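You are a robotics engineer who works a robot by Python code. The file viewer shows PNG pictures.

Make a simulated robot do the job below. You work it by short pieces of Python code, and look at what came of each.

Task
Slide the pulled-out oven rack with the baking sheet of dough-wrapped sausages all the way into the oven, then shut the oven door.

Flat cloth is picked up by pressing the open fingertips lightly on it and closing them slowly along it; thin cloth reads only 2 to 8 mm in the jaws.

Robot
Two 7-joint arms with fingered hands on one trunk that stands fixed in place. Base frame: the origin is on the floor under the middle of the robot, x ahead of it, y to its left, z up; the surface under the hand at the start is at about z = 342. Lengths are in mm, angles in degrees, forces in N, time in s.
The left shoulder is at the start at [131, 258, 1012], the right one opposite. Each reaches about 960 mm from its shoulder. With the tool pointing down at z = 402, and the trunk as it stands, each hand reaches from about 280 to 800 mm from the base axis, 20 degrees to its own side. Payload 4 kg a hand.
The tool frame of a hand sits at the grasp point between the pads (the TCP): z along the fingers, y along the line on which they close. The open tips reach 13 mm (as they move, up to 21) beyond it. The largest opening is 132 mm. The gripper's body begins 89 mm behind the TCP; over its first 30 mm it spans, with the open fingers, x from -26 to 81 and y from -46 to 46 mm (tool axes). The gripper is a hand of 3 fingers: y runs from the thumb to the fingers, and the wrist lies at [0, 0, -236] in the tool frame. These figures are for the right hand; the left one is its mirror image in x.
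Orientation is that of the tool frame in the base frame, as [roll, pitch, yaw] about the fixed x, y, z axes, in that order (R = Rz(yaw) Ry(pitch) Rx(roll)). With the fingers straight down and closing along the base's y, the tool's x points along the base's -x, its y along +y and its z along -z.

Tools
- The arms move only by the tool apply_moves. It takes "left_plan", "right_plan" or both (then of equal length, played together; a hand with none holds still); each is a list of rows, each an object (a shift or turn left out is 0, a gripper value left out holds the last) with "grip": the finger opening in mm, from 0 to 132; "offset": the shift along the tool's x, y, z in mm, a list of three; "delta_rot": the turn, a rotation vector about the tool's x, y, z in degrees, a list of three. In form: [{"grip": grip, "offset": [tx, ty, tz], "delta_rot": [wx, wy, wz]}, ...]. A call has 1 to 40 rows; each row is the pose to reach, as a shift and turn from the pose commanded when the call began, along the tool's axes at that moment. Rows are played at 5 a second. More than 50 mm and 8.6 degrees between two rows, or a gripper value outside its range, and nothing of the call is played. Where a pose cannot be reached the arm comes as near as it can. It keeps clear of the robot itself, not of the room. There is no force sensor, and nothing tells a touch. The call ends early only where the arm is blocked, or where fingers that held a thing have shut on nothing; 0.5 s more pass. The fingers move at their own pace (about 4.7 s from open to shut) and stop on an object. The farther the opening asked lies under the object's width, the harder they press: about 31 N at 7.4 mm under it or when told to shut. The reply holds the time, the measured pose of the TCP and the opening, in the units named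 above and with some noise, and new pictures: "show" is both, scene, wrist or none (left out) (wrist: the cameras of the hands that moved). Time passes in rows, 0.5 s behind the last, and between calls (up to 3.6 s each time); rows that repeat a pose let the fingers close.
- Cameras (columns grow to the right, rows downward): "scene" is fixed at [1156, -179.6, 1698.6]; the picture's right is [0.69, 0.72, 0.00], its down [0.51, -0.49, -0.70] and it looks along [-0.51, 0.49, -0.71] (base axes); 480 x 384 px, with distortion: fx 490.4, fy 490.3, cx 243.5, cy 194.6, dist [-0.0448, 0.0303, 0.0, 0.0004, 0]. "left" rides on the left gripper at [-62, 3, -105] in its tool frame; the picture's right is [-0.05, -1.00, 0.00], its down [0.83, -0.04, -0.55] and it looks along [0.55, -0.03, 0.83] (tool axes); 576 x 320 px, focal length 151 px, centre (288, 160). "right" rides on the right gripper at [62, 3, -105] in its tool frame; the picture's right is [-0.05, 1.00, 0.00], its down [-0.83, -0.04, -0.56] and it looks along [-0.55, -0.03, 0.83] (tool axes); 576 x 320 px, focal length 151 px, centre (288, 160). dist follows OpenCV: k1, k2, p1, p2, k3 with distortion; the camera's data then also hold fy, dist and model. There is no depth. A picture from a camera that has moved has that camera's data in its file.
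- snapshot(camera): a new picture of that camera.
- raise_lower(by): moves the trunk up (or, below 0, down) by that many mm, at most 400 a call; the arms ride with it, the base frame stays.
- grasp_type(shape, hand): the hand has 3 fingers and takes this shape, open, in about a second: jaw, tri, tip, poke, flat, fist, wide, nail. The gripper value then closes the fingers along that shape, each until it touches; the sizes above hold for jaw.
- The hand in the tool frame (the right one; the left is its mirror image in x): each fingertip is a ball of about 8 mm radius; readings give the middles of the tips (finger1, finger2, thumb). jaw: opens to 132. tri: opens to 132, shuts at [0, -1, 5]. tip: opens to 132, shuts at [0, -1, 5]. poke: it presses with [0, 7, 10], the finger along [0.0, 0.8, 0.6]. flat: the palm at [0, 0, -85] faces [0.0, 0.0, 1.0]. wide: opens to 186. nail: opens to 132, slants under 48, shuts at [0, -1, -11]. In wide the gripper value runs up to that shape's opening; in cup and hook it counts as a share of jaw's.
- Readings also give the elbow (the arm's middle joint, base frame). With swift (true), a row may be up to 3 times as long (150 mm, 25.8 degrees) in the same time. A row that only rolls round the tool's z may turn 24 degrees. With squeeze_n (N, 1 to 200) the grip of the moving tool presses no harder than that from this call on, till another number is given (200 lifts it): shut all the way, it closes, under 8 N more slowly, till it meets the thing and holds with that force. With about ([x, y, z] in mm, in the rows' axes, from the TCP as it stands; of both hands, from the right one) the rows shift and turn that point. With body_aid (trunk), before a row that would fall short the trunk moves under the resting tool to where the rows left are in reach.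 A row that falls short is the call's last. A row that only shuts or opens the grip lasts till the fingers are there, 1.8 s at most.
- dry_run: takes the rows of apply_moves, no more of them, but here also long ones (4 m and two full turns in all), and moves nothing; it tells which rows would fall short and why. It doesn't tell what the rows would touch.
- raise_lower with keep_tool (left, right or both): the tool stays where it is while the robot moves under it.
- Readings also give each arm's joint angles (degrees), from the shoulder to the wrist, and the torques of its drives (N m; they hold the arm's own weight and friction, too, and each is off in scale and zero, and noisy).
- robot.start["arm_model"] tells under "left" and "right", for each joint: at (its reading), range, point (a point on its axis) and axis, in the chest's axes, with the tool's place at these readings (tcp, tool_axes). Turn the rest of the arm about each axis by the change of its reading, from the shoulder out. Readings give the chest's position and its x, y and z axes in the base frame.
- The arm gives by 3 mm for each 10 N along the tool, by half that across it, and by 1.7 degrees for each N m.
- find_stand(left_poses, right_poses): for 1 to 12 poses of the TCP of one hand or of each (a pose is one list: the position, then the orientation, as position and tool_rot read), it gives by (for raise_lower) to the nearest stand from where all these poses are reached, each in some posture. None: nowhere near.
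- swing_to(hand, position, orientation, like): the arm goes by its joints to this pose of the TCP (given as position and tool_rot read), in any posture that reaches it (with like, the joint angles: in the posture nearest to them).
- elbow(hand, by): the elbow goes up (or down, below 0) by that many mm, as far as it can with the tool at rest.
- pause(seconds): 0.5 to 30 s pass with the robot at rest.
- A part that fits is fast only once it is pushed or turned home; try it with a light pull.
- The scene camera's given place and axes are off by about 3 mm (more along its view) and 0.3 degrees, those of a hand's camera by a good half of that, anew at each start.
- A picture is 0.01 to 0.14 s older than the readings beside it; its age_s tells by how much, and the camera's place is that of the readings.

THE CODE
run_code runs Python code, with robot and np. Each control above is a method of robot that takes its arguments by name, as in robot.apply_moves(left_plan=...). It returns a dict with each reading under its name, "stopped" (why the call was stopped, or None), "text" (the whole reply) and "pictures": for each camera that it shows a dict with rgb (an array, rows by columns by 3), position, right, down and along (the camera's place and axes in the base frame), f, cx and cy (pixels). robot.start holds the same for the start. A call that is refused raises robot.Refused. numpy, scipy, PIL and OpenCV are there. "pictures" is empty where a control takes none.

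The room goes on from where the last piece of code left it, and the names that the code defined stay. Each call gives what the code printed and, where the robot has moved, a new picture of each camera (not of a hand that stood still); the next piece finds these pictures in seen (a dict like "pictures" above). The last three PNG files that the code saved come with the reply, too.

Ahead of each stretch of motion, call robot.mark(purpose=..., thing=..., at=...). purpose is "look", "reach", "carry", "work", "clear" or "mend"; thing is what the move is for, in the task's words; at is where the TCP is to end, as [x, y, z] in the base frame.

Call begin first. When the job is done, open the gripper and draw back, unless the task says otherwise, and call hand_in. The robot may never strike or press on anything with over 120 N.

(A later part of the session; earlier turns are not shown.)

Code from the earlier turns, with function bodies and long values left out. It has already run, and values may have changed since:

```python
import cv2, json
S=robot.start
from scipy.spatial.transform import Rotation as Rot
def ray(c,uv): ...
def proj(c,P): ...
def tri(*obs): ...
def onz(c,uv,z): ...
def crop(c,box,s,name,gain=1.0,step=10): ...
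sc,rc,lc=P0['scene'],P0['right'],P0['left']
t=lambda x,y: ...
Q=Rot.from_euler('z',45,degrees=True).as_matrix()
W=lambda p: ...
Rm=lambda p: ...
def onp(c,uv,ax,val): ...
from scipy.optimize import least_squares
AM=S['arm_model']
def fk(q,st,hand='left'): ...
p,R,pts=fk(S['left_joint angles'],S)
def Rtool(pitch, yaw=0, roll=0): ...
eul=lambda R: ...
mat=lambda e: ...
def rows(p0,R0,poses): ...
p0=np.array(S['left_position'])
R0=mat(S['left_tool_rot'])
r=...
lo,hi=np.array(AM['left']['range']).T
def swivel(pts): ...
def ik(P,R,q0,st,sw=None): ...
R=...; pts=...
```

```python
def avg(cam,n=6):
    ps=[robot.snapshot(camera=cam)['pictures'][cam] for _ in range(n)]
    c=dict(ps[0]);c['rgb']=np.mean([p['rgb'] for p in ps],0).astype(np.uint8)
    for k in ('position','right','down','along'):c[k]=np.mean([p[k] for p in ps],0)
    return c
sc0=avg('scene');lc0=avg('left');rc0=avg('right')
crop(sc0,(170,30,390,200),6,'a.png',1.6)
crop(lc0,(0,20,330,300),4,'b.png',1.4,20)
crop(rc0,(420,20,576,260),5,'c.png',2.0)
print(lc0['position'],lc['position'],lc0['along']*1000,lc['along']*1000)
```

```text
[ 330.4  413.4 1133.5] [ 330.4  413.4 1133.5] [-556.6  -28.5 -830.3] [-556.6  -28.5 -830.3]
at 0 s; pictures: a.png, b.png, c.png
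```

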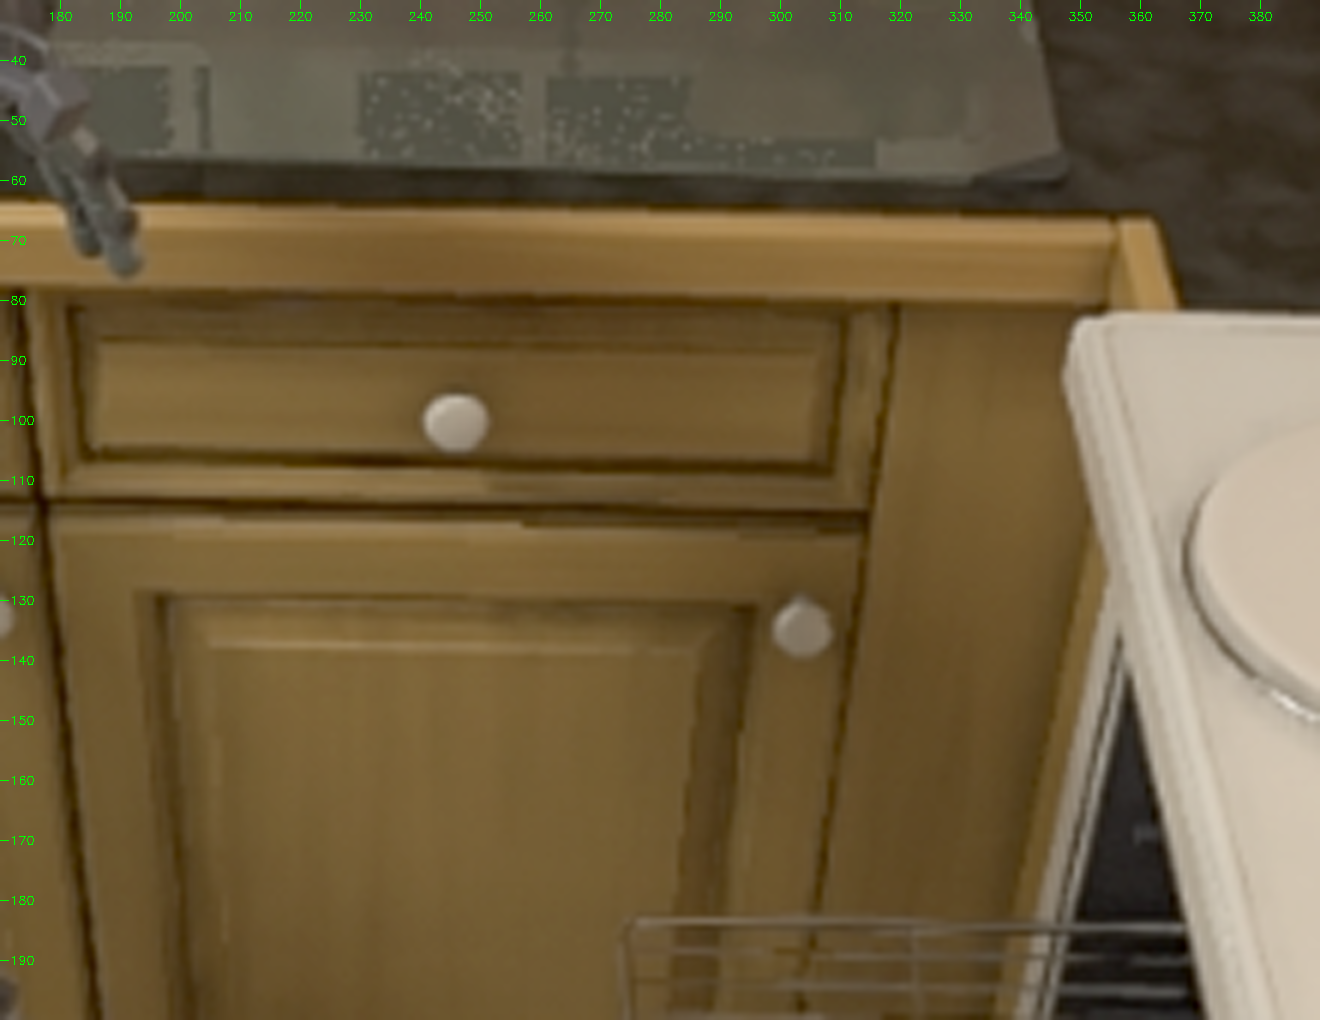

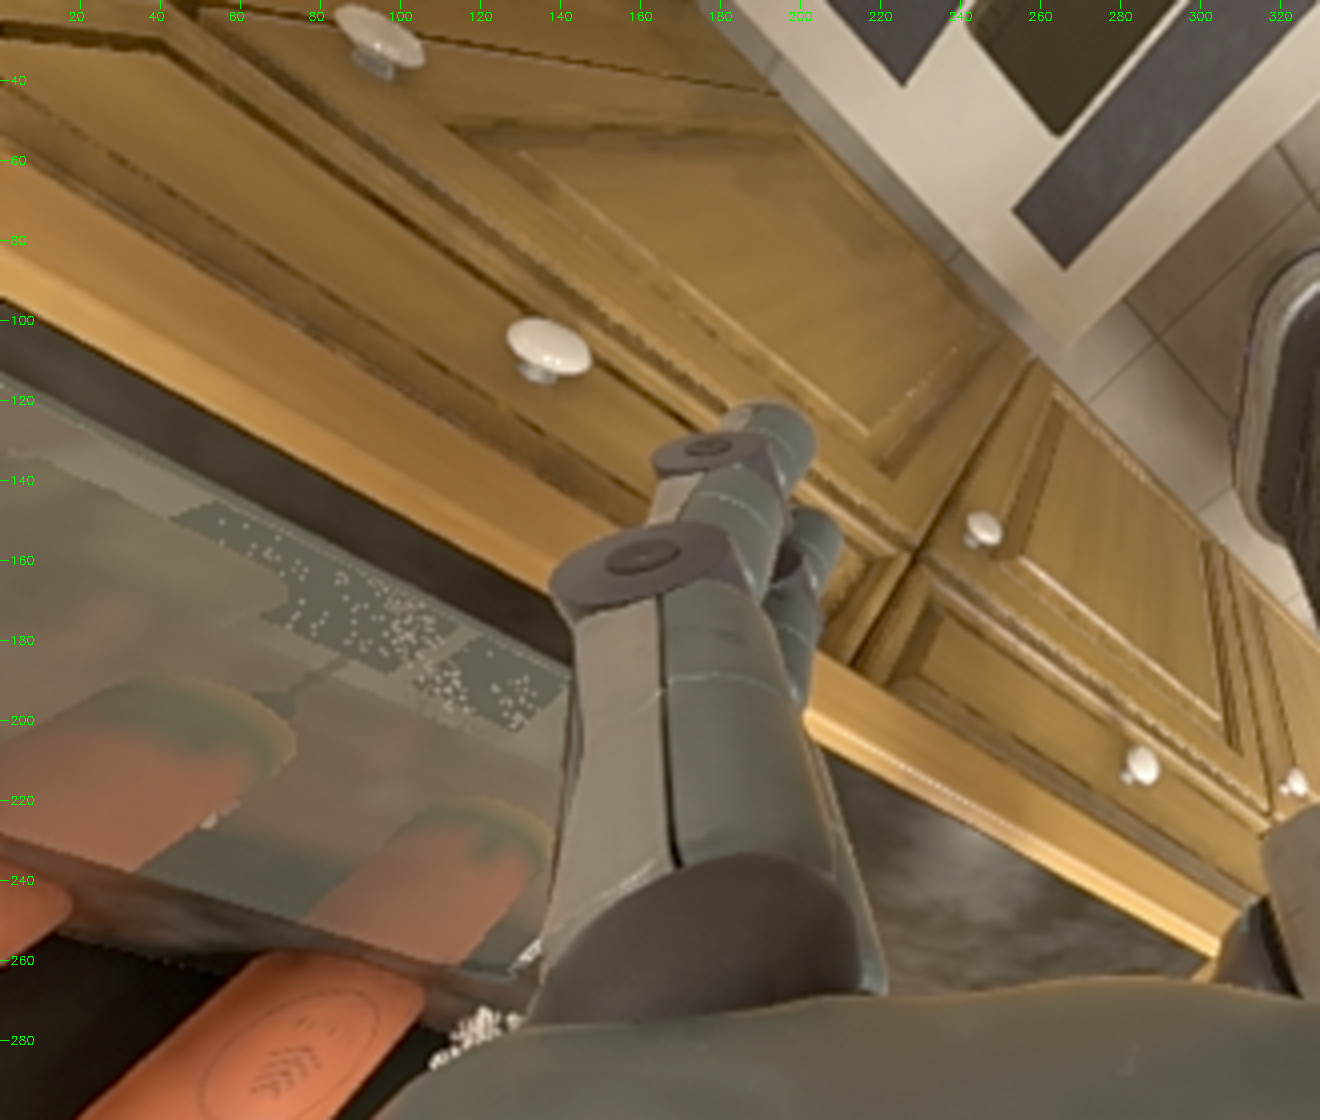

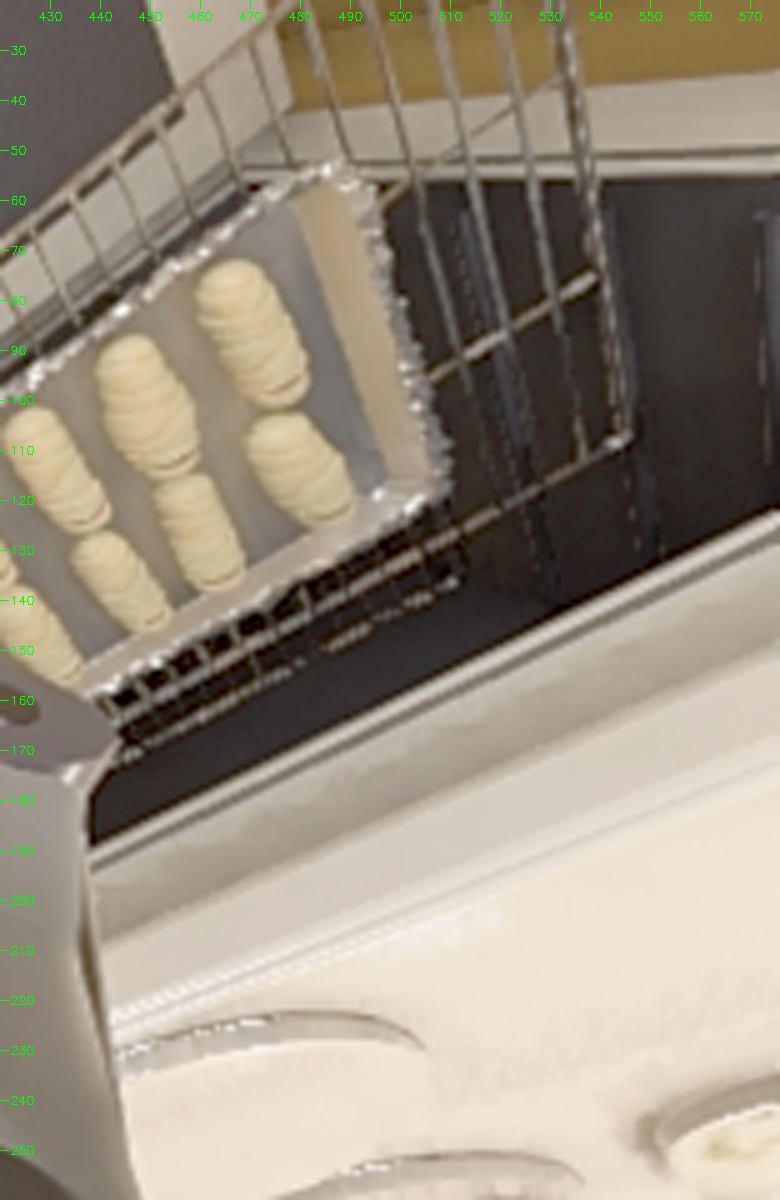

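```python
def line2(obs,ax):
    # a line along room axis ax seen by several cameras -> its two other coordinates
    k=[i for i in range(3) if i!=ax];A=[];b=[]
    for c,uv in obs:
        o,d=ray(c,uv);o=Rm(o)[k];d=Rm(d)[k];d/=np.linalg.norm(d);n=np.array([-d[1],d[0]]);A.append(n);b.append(n@o)
    x=np.linalg.lstsq(np.array(A),np.array(b),rcond=None)[0]
    return x,np.array(A)@x-b
print('counter strip back',line2([(sc0,(250,64.5)),(lc0,(80,137))],0))
print('counter top front',line2([(sc0,(250,69)),(lc0,(80,128))],0))
print('counter bottom front',line2([(sc0,(250,79)),(lc0,(80,104))],0))
print('mouth left',line2([(sc0,(352,170)),(rc0,(560,55.5))],2))
print('gasket left',line2([(sc0,(349.5,170)),(rc0,(560,51.5))],2))
print('frame left',line2([(sc0,(345.5,170)),(rc0,(560,35))],2))
print('mouth top',onp(rc0,(520,148),0,1000),onp(rc0,(520,152),0,1000),onp(rc0,(520,173),0,1000),onp(rc0,(520,173),0,970))
print('low rack back?',onp(rc0,(511,137),1,188),'rails',onp(rc0,(513,63),1,195),onp(rc0,(541,62),1,195),onp(rc0,(573,63),1,195))
print('low rack front',[onp(sc0,(366,325),2,z) for z in (430,450,470)])
print('base',tri((sc0,(134,290)),(lc0,(322,89))))

def boxd(p,lo_,hi_):
    return np.linalg.norm(np.maximum(np.maximum(np.array(lo_)-p,p-np.array(hi_)),0),axis=-1)
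OB={'counterL':([-500,365,860],[1500,1000,915]),'cabL':([-500,385,0],[1500,1000,900]),'knob':([657,340,793],[693,385,829]),'knob3':([400,340,660],[436,385,696]),
    'stove':([970,-480,830],[1600,285,935]),'rack':([765,-395,588],[1225,195,600]),'tray':([843,-290,594],[1145,85,640]),'door':([438,-475,240],[1000,280,342]),
    'rhand':([400,-440,1025],[570,-290,1340]),'cans':([300,660,900],[1000,900,1150])}
def armpts(q,st):
    p,R,pts=fk(q,st);L=[]
    for s in np.linspace(0,1,8):L.append((pts[1]+(pts[3]-pts[1])*s,58))
    for s in np.linspace(0,1,9):L.append((pts[3]+(pts[5]-pts[3])*s,52))
    for v,r in [((0,0,-180),40),((0,0,-115),46),((-62,0,-105),22),((0,0,-50),35),((0,0,0),20)]:L.append((p+R@np.array(v),r))
    return np.array([Rm(a) for a,_ in L]),np.array([r for _,r in L])
def clear(q,st,ob=None):
    P,r=armpts(q,st);return {k:float((boxd(P,*v)-r).min()) for k,v in (ob or OB).items()}
q0=np.array(S['left_joint angles'])
for P,R in [([735,-60,610],Rtool(25)),([735,-90,610],Rtool(25)),([735,-90,610],Rtool(35)),([735,-90,650],Rtool(35))]:
  for sw in (0,15,30):
    for seed in ([10,0,0,110,130,40,-40],[10,0,0,110,-50,-40,140]):
        q,e=ik(W(P),R,np.array(seed,float),S,sw)
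        cs=[clear(q0+(q-q0)*s,S) for s in np.linspace(0,1,41)]
        tc=np.array([Rm(fk(q0+(q-q0)*s,S)[0]) for s in np.linspace(0,1,41)])
        d=tc[-1]-tc[0];d/=np.linalg.norm(d)
        print(P,sw,q,round(e,1),{k:round(min(c[k] for c in cs)) for k in OB if min(c[k] for c in cs)<100},'dev',np.linalg.norm(np.cross(tc-tc[0],d),axis=1).max().round())
```

```text
counter strip back (array([286.6, 974.6]), array([0., 0.]))
counter top front (array([317.7, 941.5]), array([-0., -0.]))
counter bottom front (array([318.3, 907.5]), array([-0., -0.]))
mouth left (array([1014.4,  206.8]), array([0., 0.]))
gasket left (array([1008.6,  214.4]), array([0., 0.]))
frame left (array([1011.7,  274.4]), array([0., 0.]))
mouth top [1000.   -67.8  815.9] [1000.   -76.5  824.7] [1000.  -119.1  868.3] [ 970.  -130.   883.5]
low rack back? [1489.9  188.   452.8] rails [1030.6  195.   524.7] [1025.1  195.   594.9] [1027.4  195.   657.4]
low rack front [array([1032. , -215.8,  430. ]), array([1026.6, -227.3,  450. ]), array([1021.2, -238.8,  470. ])]
base (array([199.6, 219. , 243.8]), [6.3, 6.3])
[735, -60, 610] 0 [  5.8 -19.9  30.6 123.8 158.5  35.7 -75.6] 0.0 {'counterL': 46, 'cabL': 71, 'knob': 98, 'stove': 93, 'rack': 12, 'tray': 49} dev 340.0
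[735, -60, 610] 0 [  6.3 -18.1  14.9 111.1 -54.1 -35.7 136.7] 0.0 {'counterL': 46, 'cabL': 71, 'knob': 98, 'rack': 12, 'tray': 64, 'rhand': -20} dev 415.0
[735, -60, 610] 15 [  1.5  -6.9  22.7 124.7 152.7  43.9 -58.7] 0.0 {'counterL': 41, 'cabL': 65, 'knob': 95, 'knob3': 97, 'rack': 12, 'tray': 52} dev 327.0
[735, -60, 610] 15 [  2.3  -5.3   7.2 111.2 -53.3 -43.9 148.6] 0.0 {'counterL': 40, 'cabL': 65, 'knob': 95, 'knob3': 99, 'rack': 12, 'tray': 67, 'rhand': -20} dev 410.0
[735, -60, 610] 30 [ -1.    6.4  16.1 125.  150.6  52.3 -44.8] 0.0 {'counterL': 35, 'cabL': 59, 'knob': 93, 'knob3': 68, 'rack': 12, 'tray': 54} dev 321.0
[735, -60, 610] 30 [  0.    8.    0.2 111.5 -50.5 -52.2 159.3] 0.0 {'counterL': 35, 'cabL': 59, 'knob': 93, 'knob3': 71, 'rack': 12, 'tray': 66, 'rhand': -20} dev 401.0
[735, -90, 610] 0 [  7.7 -19.7  26.6 122.6 151.4  37.5 -70.7] 0.0 {'counterL': 47, 'cabL': 72, 'knob': 99, 'stove': 98, 'rack': 12, 'tray': 50} dev 334.0
[735, -90, 610] 0 [  8.5 -18.1  12.5 108.3 -58.6 -37.5 140.4] 0.0 {'counterL': 47, 'cabL': 72, 'knob': 99, 'rack': 12, 'tray': 64, 'rhand': -20} dev 416.0
[735, -90, 610] 15 [  4.2  -6.7  18.7 123.2 147.5  46.4 -55.6] 0.0 {'counterL': 42, 'cabL': 66, 'knob': 96, 'rack': 12, 'tray': 52} dev 323.0
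[735, -90, 610] 15 [  5.2  -5.2   4.4 108.5 -56.  -46.4 150.7] 0.0 {'counterL': 42, 'cabL': 66, 'knob': 96, 'rack': 12, 'tray': 66, 'rhand': -20} dev 408.0
[735, -90, 610] 30 [  2.5   6.6  12.  123.3 147.   55.1 -43. ] 0.0 {'counterL': 37, 'cabL': 61, 'knob': 94, 'knob3': 79, 'rack': 12, 'tray': 54} dev 318.0
[735, -90, 610] 30 [  3.7   8.   -3.2 109.  -52.  -55.1 160.3] 0.0 {'counterL': 37, 'cabL': 61, 'knob': 94, 'knob3': 81, 'rack': 12, 'tray': 65, 'rhand': -20} dev 396.0
[735, -90, 610] 0 [ 11.9 -18.5  28.6 123.8 158.1  51.6 -77.8] 0.0 {'counterL': 49, 'cabL': 73, 'stove': 96, 'rack': 12, 'tray': 48} dev 327.0
[735, -90, 610] 0 [ 12.3 -16.7  11.5 112.4 -44.  -51.6 126.5] 0.0 {'counterL': 48, 'cabL': 73, 'rack': 12, 'tray': 60, 'rhand': -20} dev 426.0
[735, -90, 610] 15 [  8.1  -5.5  21.3 123.9 157.9  58.5 -64.4] 0.0 {'counterL': 43, 'cabL': 68, 'knob': 97, 'rack': 12, 'tray': 49} dev 323.0
[735, -90, 610] 15 [  8.7  -3.7   3.8 112.8 -40.9 -58.5 138. ] 0.0 {'counterL': 43, 'cabL': 68, 'knob': 97, 'rack': 12, 'tray': 63, 'rhand': -20} dev 420.0
[735, -90, 610] 30 [  6.1   7.9  15.  123.6 159.5  64.9 -51.8] 0.0 {'counterL': 39, 'cabL': 63, 'knob': 94, 'knob3': 85, 'rack': 12, 'tray': 49} dev 324.0
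[735, -90, 610] 30 [  6.8   9.7  -3.3 113.4 -36.8 -64.9 149.4] 0.0 {'counterL': 38, 'cabL': 62, 'knob': 94, 'knob3': 87, 'rack': 12, 'tray': 62, 'rhand': -20} dev 409.0
[735, -90, 650] 0 [ 13.5 -18.4  28.1 128.5 158.4  57.5 -80.1] 0.0 {'counterL': 49, 'cabL': 74, 'rack': 38, 'tray': 73} dev 310.0
[735, -90, 650] 0 [ 14.  -16.5  10.2 117.4 -42.3 -57.5 122.3] 0.0 {'counterL': 49, 'cabL': 73, 'rack': 38, 'tray': 78, 'rhand': -20} dev 424.0
[735, -90, 650] 15 [  9.8  -5.   21.6 128.4 159.2  64.3 -67.2] 0.0 {'counterL': 44, 'cabL': 69, 'knob': 97, 'rack': 38, 'tray': 74} dev 308.0
[735, -90, 650] 15 [ 10.4  -3.1   3.1 117.9 -38.8 -64.2 133.8] 0.0 {'counterL': 44, 'cabL': 68, 'knob': 97, 'rack': 38, 'tray': 79, 'rhand': -20} dev 419.0
[735, -90, 650] 30 [  7.7   8.7  16.  128.  161.7  70.4 -54.8] 0.0 {'counterL': 39, 'cabL': 64, 'knob': 95, 'knob3': 88, 'rack': 38, 'tray': 74} dev 311.0
[735, -90, 650] 30 [  8.4  10.5  -3.3 118.6 -34.3 -70.4 145.3] 0.0 {'counterL': 39, 'cabL': 63, 'knob': 95, 'knob3': 90, 'rack': 38, 'tray': 79, 'rhand': -20} dev 409.0
at 0 s; pictures: none, as the robot has not moved
```

```python
from scipy.spatial.transform import Slerp
def slerp(Ra,Rb,s): return Ra@Rot.from_rotvec(s*Rot.from_matrix(Ra.T@Rb).as_rotvec()).as_matrix()
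def bez(cs,s):
    cs=[np.array(c,float) for c in cs]
    while len(cs)>1: cs=[a+(b-a)*s for a,b in zip(cs,cs[1:])]
    return cs[0]
sw0=swivel(fk(q0,S)[2]);print(sw0)
def simrows(q,st,poses,wl=0.0):
    out=[]
    for P,R,g in poses:
        q,e=ik(P,R,q,st);out.append((q,e))
    return out
cs=[Rm(p0),[690,0,900],[720,-80,640]]
poses=[(W(bez(cs,s)),slerp(R0,Rtool(30),s),0) for s in np.linspace(0,1,21)[1:]]
for (q,e),(P,R,g) in zip(simrows(q0,S,poses),poses):
    pts=fk(q,S)[2];c=clear(q,S);k=min(c,key=c.get)
    print(Rm(P),q,round(e,1),'el',Rm(pts[3]),round(swivel(pts)),k,round(c[k]))
print(robot.dry_run(left_plan=rows(p0,R0,poses))['text'])
```

```text
85.94827477739679
[ 499.6   89.5 1015.2] [ 85.1 137.  -32.4 129.8 -51.1 101.7 -80.4] 0.0 el [ 306.6  402.9 1142.1] 97 counterL 139
[ 519.3   79.7 1001.4] [ 84.2 136.1 -33.9 130.4 -54.4  97.1 -78.1] 0.0 el [ 313.8  401.8 1142.8] 102 counterL 139
[538.2  70.  986.9] [ 83.2 135.1 -35.4 131.1 -57.8  92.4 -75.5] 0.0 el [ 321.1  400.6 1143.5] 106 counterL 140
[556.1  60.4 971.8] [ 82.1 134.1 -36.8 131.9 -61.5  87.7 -72.4] 0.0 el [ 328.9  399.  1144.3] 109 counterL 141
[573.1  50.9 956. ] [ 80.8 133.  -38.2 132.8 -65.5  83.  -68.9] 0.0 el [ 337.3  396.9 1145.3] 112 counterL 142
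[589.3  41.5 939.5] [ 79.2 131.8 -39.5 133.7 -69.9  78.4 -64.7] 0.0 el [ 346.8  394.3 1146.6] 114 counterL 143
[604.5  32.2 922.4] [ 77.2 130.4 -40.5 134.6 -74.8  74.1 -59.9] 0.0 el [ 358.   391.  1147.7] 116 counterL 145
[618.8  23.  904.6] [ 75.  128.6 -41.3 135.5 -80.4  70.2 -54.2] 0.0 el [ 371.2  386.8 1148.2] 117 counterL 146
[632.2  13.9 886.2] [ 72.4 126.3 -41.9 136.2 -86.9  67.1 -47.6] 0.0 el [ 387.2  381.8 1147. ] 119 counterL 147
[644.7   4.8 867.1] [ 69.8 123.4 -42.2 136.9 -94.3  65.1 -40.2] 0.0 el [ 406.   376.  1142.5] 119 counterL 145
[656.3  -4.1 847.4] [  67.4  119.7  -42.6  137.4 -102.5   64.7  -32.3] 0.0 el [ 427.1  369.5 1133.5] 119 counterL 141
[667.  -12.9 826.9] [  65.1  115.4  -43.2  137.8 -111.3   65.6  -24.6] 0.0 el [ 449.4  362.1 1119.5] 119 counterL 134
[676.8 -21.6 805.9] [  63.1  110.6  -44.3  137.9 -120.4   67.6  -17.3] 0.0 el [ 471.4  353.7 1101.3] 118 counterL 122
[685.7 -30.3 784.2] [  61.1  105.5  -45.7  137.7 -129.4   70.3  -10.8] 0.0 el [ 491.9  343.8 1079.8] 117 counterL 107
[693.7 -38.8 761.8] [  59.1  100.3  -47.4  137.1 -138.3   73.4   -5. ] 0.0 el [ 510.1  332.7 1055.5] 116 counterL 86
[700.8 -47.2 738.7] [  57.    95.1  -49.3  136.  -146.9   76.6   -0.1] 0.0 el [ 525.4  320.5 1029.2] 114 counterL 65
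[706.9 -55.6 715. ] [  55.    89.7  -51.3  134.3 -155.3   79.8    4.1] 0.0 el [ 537.2  307.4 1001.2] 113 counterL 46
[712.2 -63.8 690.7] [  53.1   84.4  -53.4  131.9 -163.4   82.8    7.8] 0.0 el [545.5 293.6 972.4] 112 counterL 34
[716.5 -72.  665.7] [ 121.4   74.6 -129.9  127.6 -164.    84.1   25.2] 0.1 el [ 583.9  234.5 1011.5] 127 rack 62
[720. -80. 640.] [ 123.    63.1 -138.7  122.6 -164.    86.3   38.5] 0.0 el [ 605.6  173.9 1023.1] 138 rack 40
left hand would fall short: row 19 (row 19: joint 5 at its end (1 is at the shoulder); short by 14.0 mm and 2.0 degrees; another posture of the arm reaches the last pose; with body_aid the robot looks for a place from which the rows are in reach)
left fingertips at the last pose, as now bent (base frame): [[522.0, 512.0, 651.0], [514.0, 503.0, 630.0], [623.0, 402.0, 641.0]]
at 0 s; pictures: scene
```

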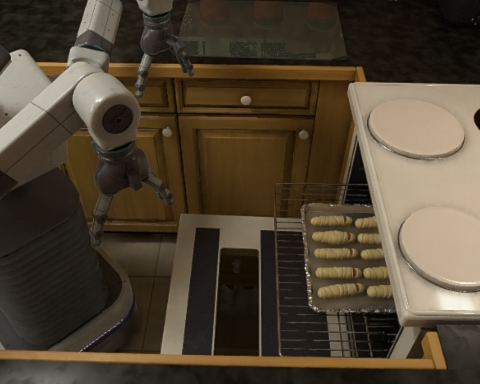

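```python
mL=AM['left'];PT=np.array(mL['point']);AX=np.array(mL['axis']);AX/=np.linalg.norm(AX,axis=1)[:,None];AT=np.array(mL['at'])
KK=[np.array([[0,-a[2],a[1]],[a[2],0,-a[0]],[-a[1],a[0],0]]) for a in AX];KK2=[k@k for k in KK];I3=np.eye(3)
TA=np.array(mL['tool_axes']).T;TC=np.array(mL['tcp'])
def fkj(q,st):
    R=np.array(st['chest axes']).T;T=np.array(st['chest position'],float);pts=np.empty((7,3));ax=np.empty((7,3));th=np.radians(np.array(q)-AT)
    for i in range(7):
        pts[i]=R@PT[i]+T;ax[i]=R@AX[i]
        R=R@(I3+np.sin(th[i])*KK[i]+(1-np.cos(th[i]))*KK2[i]);T=pts[i]-R@PT[i]
    return R@TC+T,R@TA,pts,ax
fk=lambda q,st:fkj(q,st)[:3]
def rv(R): return cv2.Rodrigues(R)[0].ravel()
def ikm(P,R,q,st,n=5):
    q=np.array(q,float)
    for _ in range(n):
        p,Rr,pts,ax=fkj(q,st);J=np.vstack([np.cross(ax,p-pts).T,300*ax.T]);e=np.r_[P-p,300*rv(R@Rr.T)]
        q=np.clip(q+np.degrees(J.T@np.linalg.solve(J@J.T+25*np.eye(6),e)),lo,hi)
    p,Rr,pts,ax=fkj(q,st)
    return q,np.linalg.norm(np.r_[P-p,300*rv(R@Rr.T)])
def simrows(q,st,poses):
    out=[]
    for P,R,g in poses:
        q,e=ikm(P,R,q,st);out.append((q,e))
    return out
for roll in (90,-90): print(roll,Rm(Rtool(20,0,roll)[:,1]),Rm(Rtool(20,0,roll)[:,0]))
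RB=lambda p,y=0,r=0:Rtool(p,y,-90+r)
from scipy.optimize import minimize
def evalp(x,verbose=False):
    Pv=W(x[:3]*100);Rv=Rot.from_rotvec(x[3:6]*0.3).as_matrix()@R0
    Pe=W([690,-85,640]);Re=RB(25,x[7]*10)
    qe,e=ik(Pe,Re,np.array([5,0,0,110,-50,-40,-120.]),S,x[6]*10)
    ps=[(p0+(Pv-p0)*s,slerp(R0,Rv,s),0) for s in np.linspace(0,1,7)[1:]]
    sr=simrows(q0,S,ps);qv=sr[-1][0]
    qs=[q0]+[a for a,_ in sr]+[qv+(qe-qv)*s for s in np.linspace(0,1,15)[1:]]
    F=[fk(q,S) for q in qs];tc=np.array([f[0] for f in F])
    L=np.linalg.norm(np.diff(tc,axis=0),axis=1).sum();A=sum(np.degrees(np.linalg.norm(rv(a[1].T@b[1]))) for a,b in zip(F,F[1:]))
    cl=[clear(q,S) for q in qs];cm=min(min(c.values()) for c in cl)
    d=tc[-1]-tc[6];d/=np.linalg.norm(d);dev=np.linalg.norm(np.cross(tc[6:]-tc[6],d),axis=1).max()
    lim=min((np.array(qs[1:])-lo).min(),(hi-np.array(qs[1:])).min())
    if verbose:
        for q,f,c in zip(qs,F,cl):
            k=min(c,key=c.get);print(Rm(f[0]),'z',np.round(Rm(f[1][:,2]),2)*100,q,'el',Rm(f[2][3]),k,round(c[k]))
        print(L,A,cm,dev,lim)
    return L+2*A+20*max(0,42-cm)+5*max(0,dev-130)+20*(e+max(b for _,b in sr))+30*max(0,6-lim)+20*max(0,-2-qe[1])+50*max(0,abs(x[7])-2.5)
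import time;t0=time.time()
res=minimize(evalp,np.array([6.2,0,8.5,0,0,0,2,-1.5]),method='Powell',options={'maxfev':900,'xtol':0.03})
print(res.x,res.fun,time.time()-t0);evalp(res.x,True)
```

```text
90 [0.3 0.  0.9] [ 0.  1. -0.]
-90 [-0.3  0.  -0.9] [-0. -1. -0.]
[ 8.  -0.6  9.5 -0.  -1.   0.   2.1  2.2] 2138.8948340709458 17.686370372772217
[ 475.7   99.8 1031.9] z [   0.   -0. -100.] [ 86.4 138.3 -30.5 129.4 -47.4 106.6 -82.2] el [ 296.4  404.4 1140.6] counterL 138
[ 531.9   73.2 1015.3] z [   3.   -3. -100.] [ 79.1 132.4 -30.8 125.  -52.8  99.9 -81.9] el [ 341.2  393.1 1152.1] counterL 147
[ 584.8   47.1 1002.2] z [   7.   -7. -100.] [ 71.8 126.7 -29.  119.7 -57.5  94.6 -81.6] el [ 383.6  379.1 1155.5] counterL 152
[637.8  20.9 989.2] z [ 11. -11. -99.] [ 63.7 120.7 -25.1 113.6 -62.1  90.4 -81.7] el [ 425.2  362.  1151.5] counterL 155
[690.8  -5.2 976.1] z [ 14. -14. -98.] [ 53.7 114.6 -18.2 106.6 -66.9  87.2 -82.3] el [ 464.9  342.  1140.4] counterL 153
[743.7 -31.4 963. ] z [ 18. -18. -97.] [ 39.1 109.7  -6.3  98.8 -71.   84.1 -83.8] el [ 499.9  318.5 1127.6] counterL 154
[796.7 -57.5 949.9] z [ 21. -21. -95.] [ 20.4 110.    7.1  90.3 -70.7  77.9 -87.2] el [ 524.2  289.8 1131.2] stove 154
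[808.7 -95.3 914.7] z [ 21. -41. -88.] [ 19.7 102.    6.1  91.5 -70.4  66.8 -88.3] el [ 533.7  299.5 1085. ] counterL 124
[ 816.9 -131.4  888.6] z [ 23. -59. -77.] [ 18.9  94.    5.1  92.7 -70.   55.7 -89.4] el [ 537.8  305.5 1037.4] counterL 78
[ 822.9 -163.   870.7] z [ 26. -73. -63.] [ 18.2  86.1   4.1  93.9 -69.7  44.6 -90.5] el [536.3 307.5 989.3] counterL 36
[ 828.3 -187.9  859.1] z [ 32. -83. -47.] [ 17.5  78.1   3.   95.1 -69.3  33.4 -91.7] el [529.3 305.7 941.7] counterL 7
[ 833.7 -204.4  851.2] z [ 40. -87. -30.] [ 16.8  70.1   2.   96.3 -68.9  22.3 -92.8] el [516.8 299.9 895.6] counterL 7
[ 839.  -211.6  844.1] z [ 50. -86. -15.] [ 16.1  62.2   1.   97.6 -68.6  11.2 -93.9] el [499.1 290.4 851.8] counterL 17
[ 843.5 -209.6  834.9] z [ 61. -79.  -2.] [ 15.4  54.2  -0.1  98.8 -68.2   0.1 -95. ] el [476.8 277.2 811.2] counterL 42
[ 845.4 -199.4  821.4] z [ 73. -68.   6.] [ 14.7  46.2  -1.1 100.  -67.9 -11.1 -96.1] el [450.2 260.5 774.8] knob3 55
[ 842.6 -182.6  802. ] z [ 84. -53.   9.] [ 13.9  38.3  -2.1 101.2 -67.5 -22.2 -97.3] el [420.  240.5 743. ] knob3 52
[ 832.9 -161.5  776.1] z [ 93. -35.   7.] [ 13.2  30.3  -3.2 102.4 -67.1 -33.3 -98.4] el [386.8 217.7 716.7] knob3 67
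[ 814.1 -138.6  744.6] z [ 99. -17.   0.] [ 12.5  22.3  -4.2 103.6 -66.8 -44.4 -99.5] el [351.5 192.3 696.2] tray 89
[ 784.4 -116.6  709.3] z [ 99.   2. -12.] [  11.8   14.4   -5.2  104.8  -66.4  -55.6 -100.6] el [314.7 164.8 682. ] tray 71
[743.  -98.1 673.2] z [ 95.  19. -26.] [  11.1    6.4   -6.2  106.   -66.1  -66.7 -101.8] el [277.4 135.5 674.3] rack 56
[690. -85. 640.] z [ 84.  34. -42.] [  10.4   -1.6   -7.3  107.3  -65.7  -77.8 -102.9] el [240.5 105.  673.3] rack 65
864.6544349083921 199.3015296867571 7.060592930344626 165.36983966951215 14.57094969687273
at 0 s; pictures: none, as the robot has not moved
```

```python
OLO=np.array([v[0] for v in OB.values()],float);OHI=np.array([v[1] for v in OB.values()],float)
s8=np.linspace(0,1,8)[:,None];s9=np.linspace(0,1,9)[:,None]
HP=np.array([(0,0,-180),(0,0,-115),(-62,0,-105),(0,50,-50),(0,-50,-50),(0,74,0),(0,-74,0)],float);RR=np.r_[[58]*8,[52]*9,40,46,22,25,20,22,12]
def clr(f):
    p,R,pts=f
    P=np.vstack([pts[1]+(pts[3]-pts[1])*s8,pts[3]+(pts[5]-pts[3])*s9,p+HP@R.T])@Q
    d=np.linalg.norm(np.maximum(np.maximum(OLO[:,None]-P,P-OHI[:,None]),0),axis=-1)-RR
    m=d.min(1);return m.min(),list(OB)[m.argmin()]
def score(qs,iv,verbose):
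    F=[fk(q,S) for q in qs];tc=np.array([f[0] for f in F])
    L=np.linalg.norm(np.diff(tc,axis=0),axis=1).sum();A=sum(np.degrees(np.linalg.norm(rv(a[1].T@b[1]))) for a,b in zip(F,F[1:]))
    cl=[clr(f) for f in F];cm=min(c[0] for c in cl)
    def dv(t_):
        d=t_[-1]-t_[0];s=np.clip((t_-t_[0])@d/(d@d),0,1);return np.linalg.norm(t_-t_[0]-s[:,None]*d,axis=1).max(),min(t_[0,2],t_[-1,2])-t_[:,2].min()
    d1,d2=dv(tc[:iv+1]),dv(tc[iv:]);dev=max(d1[0],d2[0]);sink=max(d1[1],d2[1])
    lim=min((np.array(qs[1:])-lo).min(),(hi-np.array(qs[1:])).min())
    if verbose:
        for q,f,c in zip(qs,F,cl):print(Rm(f[0]),'z',np.round(Rm(f[1][:,2]),2)*100,q,'el',Rm(f[2][3]),c[1],round(c[0]))
        print(L,A,cm,dev,sink,lim)
    return L+2*A+60*max(0,45-cm)+5*max(0,dev-130)+10*max(0,sink-20)+30*max(0,6-lim)
Pe=W([670,-100,650]);Re=RB(22,-10)
qe,e=ik(Pe,Re,np.array([5,0,0,110,-50,-40,-120.]),S,25);print(qe,e)
def ev2(x,verbose=False):
    qv=x*10
    return score([q0+(qv-q0)*s for s in np.linspace(0,1,11)]+[qv+(qe-qv)*s for s in np.linspace(0,1,13)[1:]],10,verbose)
def ev3(x,verbose=False):
    Pv=W(x[:3]*100);Rv=Rot.from_rotvec(x[3:6]*0.3).as_matrix()@R0
    ps=[(p0+(Pv-p0)*s,slerp(R0,Rv,s),0) for s in np.linspace(0,1,11)[1:]]
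    sr=simrows(q0,S,ps);qv=sr[-1][0]
    return score([q0]+[a for a,_ in sr]+[qv+(qe-qv)*s for s in np.linspace(0,1,13)[1:]],10,verbose)+20*max(b for _,b in sr)
def cem(f,m,sd,it=25,n=60,seed=0):
    rg=np.random.default_rng(seed);m=np.array(m,float);C=np.diag(np.array(sd,float)**2);best=(1e9,m)
    for _ in range(it):
        X=rg.multivariate_normal(m,C,n);y=np.array([f(x) for x in X]);i=y.argsort()[:n//5]
        if y[i[0]]<best[0]:best=(y[i[0]],X[i[0]])
        D=X[i]-m;C=0.6*C+0.4*D.T@D/len(i);m=X[i].mean(0)
    return best
t0=time.time()
b2=cem(ev2,np.array([65,100,-40,125,-100,60,-60])/10,[1.5]*7);print(b2,time.time()-t0);ev2(b2[1],True)
b3=cem(ev3,[6.8,-1,7.5,0,0,0],[.5,.5,.7,1,1,1],it=20);print(b3,time.time()-t0);ev3(b3[1],True)
```

```text
[  -7.8    1.8   -3.6  121.9  -55.5  -45.2 -117.6] 6.26790384146923e-13
(np.float64(1235.8566674133008), array([ 3.1,  4.2,  1.7,  9.3, -7.5,  8.9, -6.7])) 4.267184019088745
[ 475.7   99.8 1031.9] z [   0.   -0. -100.] [ 86.4 138.3 -30.5 129.4 -47.4 106.6 -82.2] el [ 296.4  404.4 1140.6] counterL 138
[ 505.    64.2 1034.8] z [   2.   -4. -100.] [ 80.9 128.7 -25.7 125.8 -50.2 104.8 -80.7] el [ 356.5  394.8 1139.9] counterL 139
[ 529.4   24.5 1034.1] z [  2. -11. -99.] [ 75.4 119.1 -20.9 122.2 -53.  103.  -79.1] el [ 412.7  379.1 1128. ] counterL 135
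[ 549.4  -16.5 1030.5] z [ -1. -20. -98.] [ 69.9 109.5 -16.1 118.6 -55.8 101.2 -77.6] el [ 462.5  358.8 1105. ] counterL 124
[ 566.4  -56.3 1024.3] z [ -7. -30. -95.] [ 64.4 100.  -11.3 115.  -58.6  99.4 -76.1] el [ 503.5  335.6 1071.8] counterL 102
[ 582.2  -93.  1015.3] z [-14. -41. -90.] [ 58.9  90.4  -6.6 111.4 -61.4  97.6 -74.5] el [ 533.8  311.  1030. ] counterL 69
[ 598.9 -124.8 1002.6] z [-22. -52. -83.] [ 53.5  80.8  -1.8 107.8 -64.2  95.8 -73. ] el [551.9 286.5 981.7] counterL 45
[ 617.7 -150.7  984.2] z [-29. -62. -73.] [ 48.   71.2   3.  104.2 -67.   94.  -71.5] el [556.8 263.  929.4] counterL 45
[ 638.7 -169.7  957.6] z [-34. -71. -62.] [ 42.5  61.6   7.8 100.6 -69.8  92.2 -69.9] el [548.3 241.5 875.8] counterL 65
[ 660.6 -181.3  920.1] z [-36. -79. -50.] [ 37.   52.   12.6  97.  -72.6  90.4 -68.4] el [526.6 222.4 823.9] counterL 89
[ 680.  -184.9  869.7] z [-34. -86. -38.] [ 31.5  42.4  17.4  93.4 -75.4  88.6 -66.9] el [492.7 205.6 776.6] knob3 109
[ 678.6 -217.7  863.7] z [-27. -93. -26.] [ 28.2  39.   15.6  95.8 -73.7  77.4 -71.1] el [473.4 202.9 758.9] knob3 97
[ 679.3 -243.2  859.6] z [-17. -97. -14.] [ 24.9  35.7  13.9  98.1 -72.1  66.3 -75.3] el [452.2 200.9 742.9] knob3 90
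[ 682.7 -260.9  855.8] z [  -6. -100.   -3.] [ 21.7  32.3  12.2 100.5 -70.4  55.1 -79.6] el [429.3 199.5 728.6] knob3 86
[ 688.7 -270.6  850.5] z [   7. -100.    6.] [ 18.4  28.9  10.4 102.9 -68.8  44.  -83.8] el [404.8 198.6 716.3] knob3 85
[ 696.8 -272.2  842.1] z [ 22. -97.  12.] [ 15.1  25.5   8.7 105.3 -67.1  32.8 -88. ] el [379.1 198.2 706.2] knob3 86
[ 705.8 -265.9  829.2] z [ 38. -91.  15.] [ 11.8  22.1   6.9 107.6 -65.4  21.7 -92.2] el [352.2 198.  698.3] knob3 92
[ 714.  -252.   810.9] z [ 53. -83.  15.] [  8.6  18.7   5.2 110.  -63.8  10.5 -96.5] el [324.6 197.9 692.8] knob3 103
[ 719.2 -231.2  786.8] z [ 68. -73.  10.] [   5.3   15.4    3.4  112.4  -62.1   -0.6 -100.7] el [296.3 197.8 689.6] rack 99
[ 719.4 -204.4  757.2] z [ 80. -61.   2.] [   2.    12.     1.7  114.8  -60.5  -11.8 -104.9] el [267.8 197.5 688.9] rack 74
[ 712.3 -172.6  723.3] z [ 88. -47.  -9.] [  -1.2    8.6   -0.1  117.1  -58.8  -22.9 -109.2] el [239.2 196.8 690.7] rack 57
[ 696.2 -137.4  686.8] z [ 92. -32. -23.] [  -4.5    5.2   -1.8  119.5  -57.2  -34.1 -113.4] el [210.7 195.7 694.8] rack 65
[ 670. -100.  650.] z [ 91. -16. -37.] [  -7.8    1.8   -3.6  121.9  -55.5  -45.2 -117.6] el [182.8 194.  701.2] rack 100
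810.506584533625 211.49616831083122 44.96070422903311 93.75214187189525 0.0 10.20041509743497
(np.float64(1295.2992787207381), array([ 6.8, -3.9,  8.6, -4.2, -3.2,  1.5])) 17.06153130531311
[ 475.7   99.8 1031.9] z [   0.   -0. -100.] [ 86.4 138.3 -30.5 129.4 -47.4 106.6 -82.2] el [ 296.4  404.4 1140.6] counterL 138
[ 499.2   50.6 1011.9] z [ -2. -15. -99.] [ 83.6 133.6 -33.9 129.2 -46.4  95.9 -77.1] el [ 328.3  401.1 1139.5] counterL 137
[519.5   1.9 995.4] z [ -3. -31. -95.] [ 82.  128.9 -37.3 129.2 -46.3  85.2 -73. ] el [ 357.8  397.5 1132.3] counterL 133
[539.8 -46.8 978.9] z [ -3. -45. -89.] [ 80.6 123.8 -41.3 129.1 -47.2  73.8 -70. ] el [ 387.6  392.2 1121.2] counterL 127
[560.1 -95.5 962.4] z [ -3. -59. -81.] [ 79.2 118.4 -45.7 128.7 -48.9  61.9 -67.8] el [ 418.3  384.  1106.8] counterL 119
[ 580.4 -144.2  945.9] z [ -2. -71. -71.] [ 77.5 112.2 -50.2 127.6 -50.9  49.6 -66.6] el [ 450.4  371.8 1088.4] rhand 95
[ 600.7 -192.9  929.4] z [  0. -81. -59.] [ 75.6 105.  -54.5 125.5 -52.9  37.3 -66.5] el [ 483.7  354.2 1064.2] rhand 61
[ 621.  -241.6  912.9] z [  3. -89. -46.] [ 73.8  96.7 -58.9 122.2 -53.3  25.1 -68.9] el [ 516.  330. 1033.] rhand 47
[ 641.3 -290.3  896.4] z [  6. -95. -32.] [ 71.1  87.6 -62.7 118.1 -45.5  12.6 -80.2] el [543.9 298.8 995.6] counterL 46
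[ 661.6 -339.1  879.9] z [ 10. -98. -17.] [  52.9   74.1  -48.3  113.4  -29.6    4.  -103.3] el [556.8 260.5 924.2] counterL 47
[ 681.9 -387.8  863.4] z [ 14. -99.  -2.] [  44.4   54.9  -37.4  103.9  -30.2    4.5 -114.2] el [537.9 204.  827.3] counterL 106
[ 671.1 -392.6  852.9] z [ 19. -98.   1.] [  40.    50.5  -34.6  105.4  -32.3    0.4 -114.5] el [521.2 197.8 802.2] rhand 116
[ 664.1 -392.6  842.8] z [ 25. -97.   3.] [  35.7   46.1  -31.8  106.9  -34.4   -3.8 -114.8] el [500.9 193.2 778.5] rhand 122
[ 660.9 -387.8  832.1] z [ 33. -94.   4.] [  31.3   41.6  -29.   108.4  -36.5   -7.9 -115.1] el [477.4 190.1 756.6] knob3 109
[ 661.2 -377.9  820.2] z [ 41. -91.   4.] [  27.    37.2  -26.2  109.9  -38.6  -12.1 -115.3] el [450.9 188.4 737.2] knob3 100
[ 664.3 -362.8  806.3] z [ 49. -87.   3.] [  22.6   32.8  -23.3  111.4  -40.7  -16.2 -115.6] el [421.9 187.8 720.5] knob3 96
[ 669.4 -342.2  790. ] z [ 58. -81.   0.] [  18.3   28.4  -20.5  112.9  -42.9  -20.4 -115.9] el [390.7 188.2 706.9] knob3 95
[ 675.2 -315.9  771. ] z [ 67. -74.  -4.] [  13.9   24.   -17.7  114.4  -45.   -24.5 -116.2] el [357.7 189.2 696.8] knob3 99
[ 680.6 -283.8  749.4] z [ 75. -66.  -9.] [   9.6   19.5  -14.9  115.9  -47.1  -28.6 -116.5] el [323.4 190.6 690.2] rack 96
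[ 684.1 -245.9  725.6] z [ 82. -56. -16.] [   5.2   15.1  -12.1  117.4  -49.2  -32.8 -116.8] el [288.3 192.1 687.4] rack 84
[ 684.4 -202.3  700.3] z [ 87. -44. -23.] [   0.9   10.7   -9.2  118.9  -51.3  -36.9 -117. ] el [252.9 193.4 688.3] rack 80
[ 680.  -153.5  674.7] z [ 90. -31. -30.] [  -3.4    6.3   -6.4  120.4  -53.4  -41.1 -117.3] el [217.5 194.1 692.9] rack 85
[ 670. -100.  650.] z [ 91. -16. -37.] [  -7.8    1.8   -3.6  121.9  -55.5  -45.2 -117.6] el [182.8 194.  701.2] rack 100
941.2881195834415 177.00556553854932 46.29863915858803 34.874449799779924 0.0 13.396995156969723
at 0 s; pictures: none, as the robot has not moved
```

```python
Pe=W([675,-120,690]);Re=RB(20,-22)
qe,e=ik(Pe,Re,np.array([5,0,0,110,-50,-40,-120.]),S,25);print(qe,e)
b2=cem(ev2,np.array([40,55,0,100,-65,55,-80])/10,[1.5]*7,it=50,n=80);print(b2);ev2(b2[1],True)
def show(q,st,poses,every=1):
    sr=simrows(q,st,poses)
    for i,((q,e),(P,R,g)) in enumerate(zip(sr,poses)):
        if i%every==0 or i==len(poses)-1:
            pts=fk(q,st)[2];print(Rm(P),q,round(e,1),'el',Rm(pts[3]),'elB',pts[3][:2],'wrB',pts[5])
    return q
def seg(cs,Ra,Rb,n,g0=None,g1=None,ease=False):
    ss=np.linspace(0,1,n+1)[1:];se=ss*ss*(3-2*ss) if ease else ss
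    return [(W(bez(cs,s)),slerp(Ra,Rb,s),None if g0 is None else g0+(g1-g0)*u) for s,u in zip(se,ss)]
print('approach');q=show(qe,S,seg([Rm(Pe),[700,-90,620],[770,-90,594]],Re,RB(20),10),3)
print('push');q=show(q,S,seg([[770,-90,594],[1030,-90,594]],RB(20),RB(20),10),3)
print('back');q=show(q,S,seg([[1030,-90,594],[600,-20,640],[380,140,520],[400,150,320]],RB(20),RB(25),30),3)
print('in');q=show(q,S,seg([[400,150,320],[470,150,315]],RB(25),RB(25),4),2)
H=np.array([985,150,320.])
def dpose(th,r,n,b):
    c,s=np.cos(np.radians(th)),np.sin(np.radians(th));return np.array([H[0]-r*c+n*s,b,H[2]+r*s+n*c])
print('lift');q=show(q,S,[(W(dpose(th,515+th*0.6,-5,150)),RB(25+th*0.2),0) for th in range(3,91,3)],3)
```

```text
[  -8.3    2.4   -1.2  128.9  -39.2  -38.2 -136.7] 3.03965487036769e-13
(np.float64(1185.4774161348817), array([ 3.1,  4.3,  1.5,  9. , -6.5,  8.3, -7.7]))
[ 475.7   99.8 1031.9] z [   0.   -0. -100.] [ 86.4 138.3 -30.5 129.4 -47.4 106.6 -82.2] el [ 296.4  404.4 1140.6] counterL 138
[ 504.    61.1 1036.4] z [   1.   -6. -100.] [ 80.9 128.7 -25.9 125.5 -49.2 104.3 -81.7] el [ 356.5  394.8 1139.8] counterL 139
[ 526.9   18.8 1037.6] z [ -1. -14. -99.] [ 75.4 119.2 -21.4 121.6 -51.  101.9 -81.1] el [ 412.7  379.1 1127.9] counterL 135
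[ 545.3  -24.2 1036.1] z [ -6. -25. -97.] [ 69.9 109.6 -16.8 117.7 -52.8  99.6 -80.6] el [ 462.4  358.8 1104.9] counterL 124
[ 561.1  -65.4 1032.6] z [-13. -36. -93.] [ 64.4 100.  -12.3 113.8 -54.6  97.2 -80. ] el [ 503.4  335.6 1071.7] counterL 101
[ 576.4 -102.8 1026.7] z [-22. -47. -86.] [ 58.9  90.5  -7.7 109.9 -56.3  94.9 -79.5] el [ 533.8  311.1 1030. ] counterL 69
[ 593.6 -134.9 1017.3] z [-30. -58. -76.] [ 53.4  80.9  -3.2 106.  -58.1  92.5 -79. ] el [551.9 286.5 981.6] counterL 45
[ 614.1 -160.7 1002.3] z [-37. -68. -64.] [ 48.   71.3   1.4 102.1 -59.9  90.2 -78.4] el [556.8 263.  929.3] counterL 45
[ 638.1 -179.3  978.5] z [-41. -77. -49.] [ 42.5  61.8   6.   98.2 -61.7  87.8 -77.9] el [548.4 241.4 875.8] counterL 66
[ 664.2 -190.2  943.2] z [-41. -85. -34.] [ 37.   52.2  10.5  94.4 -63.5  85.5 -77.3] el [526.7 222.2 823.9] counterL 89
[ 689.  -192.9  893.6] z [-36. -91. -20.] [ 31.5  42.6  15.1  90.5 -65.3  83.2 -76.8] el [492.9 205.3 776.6] knob3 109
[ 685.3 -219.8  891.1] z [-29. -95.  -8.] [ 28.2  39.3  13.7  93.7 -63.1  73.  -81.8] el [473.6 203.  759.1] knob3 97
[ 683.9 -239.9  889.6] z [-19. -98.   3.] [ 24.9  35.9  12.4  96.9 -60.9  62.9 -86.8] el [452.5 201.4 743.3] knob3 89
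[ 685.4 -253.3  887.7] z [ -8. -99.  12.] [ 21.5  32.6  11.  100.1 -58.8  52.8 -91.8] el [429.6 200.5 729.2] knob3 85
[ 689.6 -259.8  883.8] z [  5. -98.  20.] [ 18.2  29.2   9.7 103.3 -56.6  42.7 -96.8] el [405.3 200.1 717. ] knob3 83
[ 696.  -259.6  876.3] z [ 20. -95.  25.] [  14.9   25.9    8.3  106.5  -54.4   32.6 -101.8] el [379.6 200.1 707. ] knob3 84
[ 703.4 -253.2  864.2] z [ 35. -90.  26.] [  11.6   22.5    6.9  109.7  -52.3   22.5 -106.7] el [352.9 200.3 699.3] knob3 89
[ 710.3 -241.   846.6] z [ 49. -84.  24.] [   8.3   19.2    5.6  112.9  -50.1   12.4 -111.7] el [325.4 200.7 693.9] knob3 100
[ 714.9 -223.6  823.4] z [ 63. -76.  18.] [   5.    15.8    4.2  116.1  -47.9    2.2 -116.7] el [297.4 201.  690.8] knob3 115
[ 715.3 -201.9  794.8] z [ 74. -67.   9.] [   1.7   12.5    2.9  119.3  -45.7   -7.9 -121.7] el [269.  201.2 690.2] rack 107
[ 709.7 -176.7  762. ] z [ 82. -56.  -4.] [  -1.6    9.1    1.5  122.5  -43.6  -18.  -126.7] el [240.5 201.  691.9] rack 84
[ 696.6 -149.1  726.3] z [ 87. -46. -18.] [  -5.     5.8    0.2  125.7  -41.4  -28.1 -131.7] el [212.3 200.3 696.1] rack 75
[ 675. -120.  690.] z [ 87. -35. -34.] [  -8.3    2.4   -1.2  128.9  -39.2  -38.2 -136.7] el [184.4 199.1 702.5] rack 93
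764.1959205071661 210.64074781385779 45.00017267236876 89.76788826885 0.0 10.743857401683371
approach
[ 680.5 -114.3  676.4] [  -7.7   -0.1    0.   126.2  -42.2  -36.5 -134.9] 0.0 el [176.6 186.8 700.7] elB [ -7.2 257. ] wrB [361.  305.8 757.3]
[ 702.2 -100.8  641. ] [  -3.7   -6.7    4.5  117.8  -50.9  -32.7 -129.2] 0.0 el [166.8 145.1 693.8] elB [ 15.4 220.6] wrB [379.  308.3 721.9]
[732.  -92.7 613.6] [   2.8  -11.1    9.7  108.8  -59.5  -31.1 -122.6] 0.0 el [177.3 102.2 685.8] elB [ 53.1 197.6] wrB [409.1 314.2 694.4]
[770. -90. 594.] [  11.1  -12.3   14.5   99.1  -67.6  -32.2 -115.1] 0.0 el [207.3  65.4 678.9] elB [100.4 192.9] wrB [451.  323.8 674.8]
push
[796. -90. 594.] [  14.6  -10.    15.6   95.9  -65.   -32.3 -116.7] 0.0 el [231.4  61.3 675.2] elB [120.3 206.9] wrB [469.4 342.2 674.8]
[874. -90. 594.] [  24.8   -2.9   18.2   84.5  -59.6  -31.2 -118.5] 0.0 el [304.2  49.5 674.7] elB [180.  250.1] wrB [524.6 397.4 674.8]
[952. -90. 594.] [  35.5    4.1   19.8   69.5  -58.8  -27.9 -116.4] 0.0 el [377.4  36.2 691.1] elB [241.3 292.5] wrB [579.7 452.5 674.8]
[1030.  -90.  594.] [  48.1   12.    19.8   48.2  -67.   -21.9 -105.3] 0.0 el [455.5  23.7 730.1] elB [305.4 338.8] wrB [634.9 507.7 674.8]
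back
[987.7 -82.7 598. ] [  41.1    6.    22.7   62.4  -58.9  -24.8 -118. ] 0.0 el [407.6  24.3 704.6] elB [271.  305.4] wrB [600.  483.1 679.5]
[869.3 -57.8 603.8] [  22.6   -4.2   21.1   90.2  -51.7  -30.9 -128. ] 0.0 el [290.6  55.  673.2] elB [166.7 244.4] wrB [499.1 417.5 687.2]
[763.7 -29.3 600.2] [   6.6  -13.8   19.3  106.5  -55.7  -29.1 -127.1] 0.0 el [184.5  79.4 683.6] elB [ 74.3 186.6] wrB [404.9 363.4 685.5]
[671.1   1.1 587.9] [  -8.4  -23.    18.6  115.   -67.7  -20.6 -117.1] 6.2 el [ 94.2  95.4 723.3] elB [ -0.8 134.1] wrB [318.9 322.9 675.9]
[591.7  32.2 567.3] [-25.4 -23.   16.  117.4 -94.6 -17.3 -81.5] 0.5 el [ 38.2 149.6 774.7] elB [-78.8 132.8] wrB [240.9 286.7 656.5]
[525.8  62.4 539. ] [ -38.3  -13.7    9.9  115.8 -108.3  -26.5  -56.2] 0.0 el [ 30.3 227.4 819.5] elB [-139.4  182.2] wrB [173.3 261.7 630.1]
[473.3  90.3 503.5] [ -43.9   -7.4    6.   110.2 -115.   -35.   -42.1] 0.0 el [ 38.7 268.2 844.2] elB [-162.3  217. ] wrB [117.1 245.  596.5]
[434.6 114.6 461.3] [ -44.3   -3.6    3.6  101.5 -119.4  -41.5  -32.4] 0.0 el [ 51.6 285.  845.3] elB [-165.1  238. ] wrB [ 73.2 235.4 556.2]
[409.9 133.6 412.9] [ -40.8   -1.2    2.3   90.7 -122.5  -46.3  -25. ] 0.0 el [ 68.3 287.4 827.5] elB [-154.9  251.5] wrB [ 42.8 231.9 509.7]
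[399.2 146.1 358.9] [ -34.3    0.5    1.5   77.8 -125.1  -50.   -18.6] 0.0 el [ 91.4 278.1 796. ] elB [-132.   261.2] wrB [ 27.  233.8 457.6]
[400. 150. 320.] [ -28.2    1.4    1.1   67.6 -126.8  -52.1  -14.4] 0.0 el [112.5 264.7 769.4] elB [-107.6  266.7] wrB [ 25.2 237.6 419.9]
in
[417.5 150.  318.8] [ -27.2    2.2    1.9   67.8 -126.   -50.5  -14.9] 0.0 el [119.2 265.3 765.5] elB [-103.3  271.9] wrB [ 37.6 249.9 418.7]
[452.5 150.  316.2] [ -25.     3.9    3.5   67.9 -124.7  -47.4  -15.8] 0.0 el [133.6 265.6 757.1] elB [-93.3 282.3] wrB [ 62.3 274.7 416.2]
[470. 150. 315.] [ -23.8    4.7    4.2   67.7 -124.1  -45.9  -16.1] 0.0 el [141.4 265.3 752.8] elB [-87.6 287.6] wrB [ 74.7 287.1 414.9]
lift
[468.6 150.  342.1] [ -28.5    3.8    5.2   75.7 -122.   -43.1  -19.8] 0.0 el [123.6 276.8 771.3] elB [-108.3  283.1] wrB [ 74.5 286.8 444.2]
[473.2 150.  423.7] [ -40.1    0.4    8.8   96.2 -115.4  -34.8  -30.4] 0.0 el [ 78.9 295.1 824.3] elB [-152.9  264.5] wrB [ 80.1 292.4 532.5]
[490.7 150.  504.4] [ -48.1   -5.7   13.6  113.3 -106.9  -24.7  -43. ] 0.0 el [ 39.2 287.6 866.7] elB [-175.6  231.1] wrB [ 94.9 307.2 619.7]
[520.9 150.  582.2] [-47.6 -21.8  19.6 127.9 -79.5  -9.5 -81.8] 0.0 el [-10.6 210.3 871.4] elB [-156.3  141.2] wrB [118.9 331.2 703.9]
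[563.4 150.  654.9] [ -54.1   -0.6   15.2  142.1  -47.9  -32.  -100. ] 0.0 el [ 50.9 319.7 899.4] elB [-190.1  262.1] wrB [151.8 364.  783. ]
[617.4 150.  720.8] [ -57.5   15.9   26.9  144.   -25.3  -46.8 -103.6] 83.2 el [130.3 384.9 924. ] elB [-180.1  364.3] wrB [175.8 429.4 817.7]
[681.7 150.  777.9] [ -60.2   30.7   47.9  144.     0.2  -56.1 -104.1] 100.5 el [217.9 419.8 951.8] elB [-142.8  451. ] wrB [227.8 500.4 887.6]
[754.9 150.  824.6] [ -58.6   44.5   64.8  144.    22.4  -61.8 -108. ] 14.9 el [304.8 425.1 961.5] elB [-85.1 516.1] wrB [296.3 517.1 968. ]
[835.2 150.  859.6] [ -56.3   56.8   74.   132.5   36.8  -64.2 -114.1] 0.0 el [378.  411.6 970.2] elB [-23.7 558.4] wrB [ 356.5  568.7 1011.5]
[920.9 150.  881.8] [ -54.6   69.2   77.6  115.7   45.9  -63.5 -120.7] 0.0 el [445.7 383.2 984. ] elB [ 44.2 586.2] wrB [ 420.5  632.7 1039.3]
[980. 150. 889.] [ -54.1   77.9   78.1  102.3   51.   -61.2 -125.6] 0.0 el [487.8 355.4 995.9] elB [ 93.6 596.3] wrB [ 464.6  676.8 1050.2]
at 0 s; pictures: none, as the robot has not moved
```

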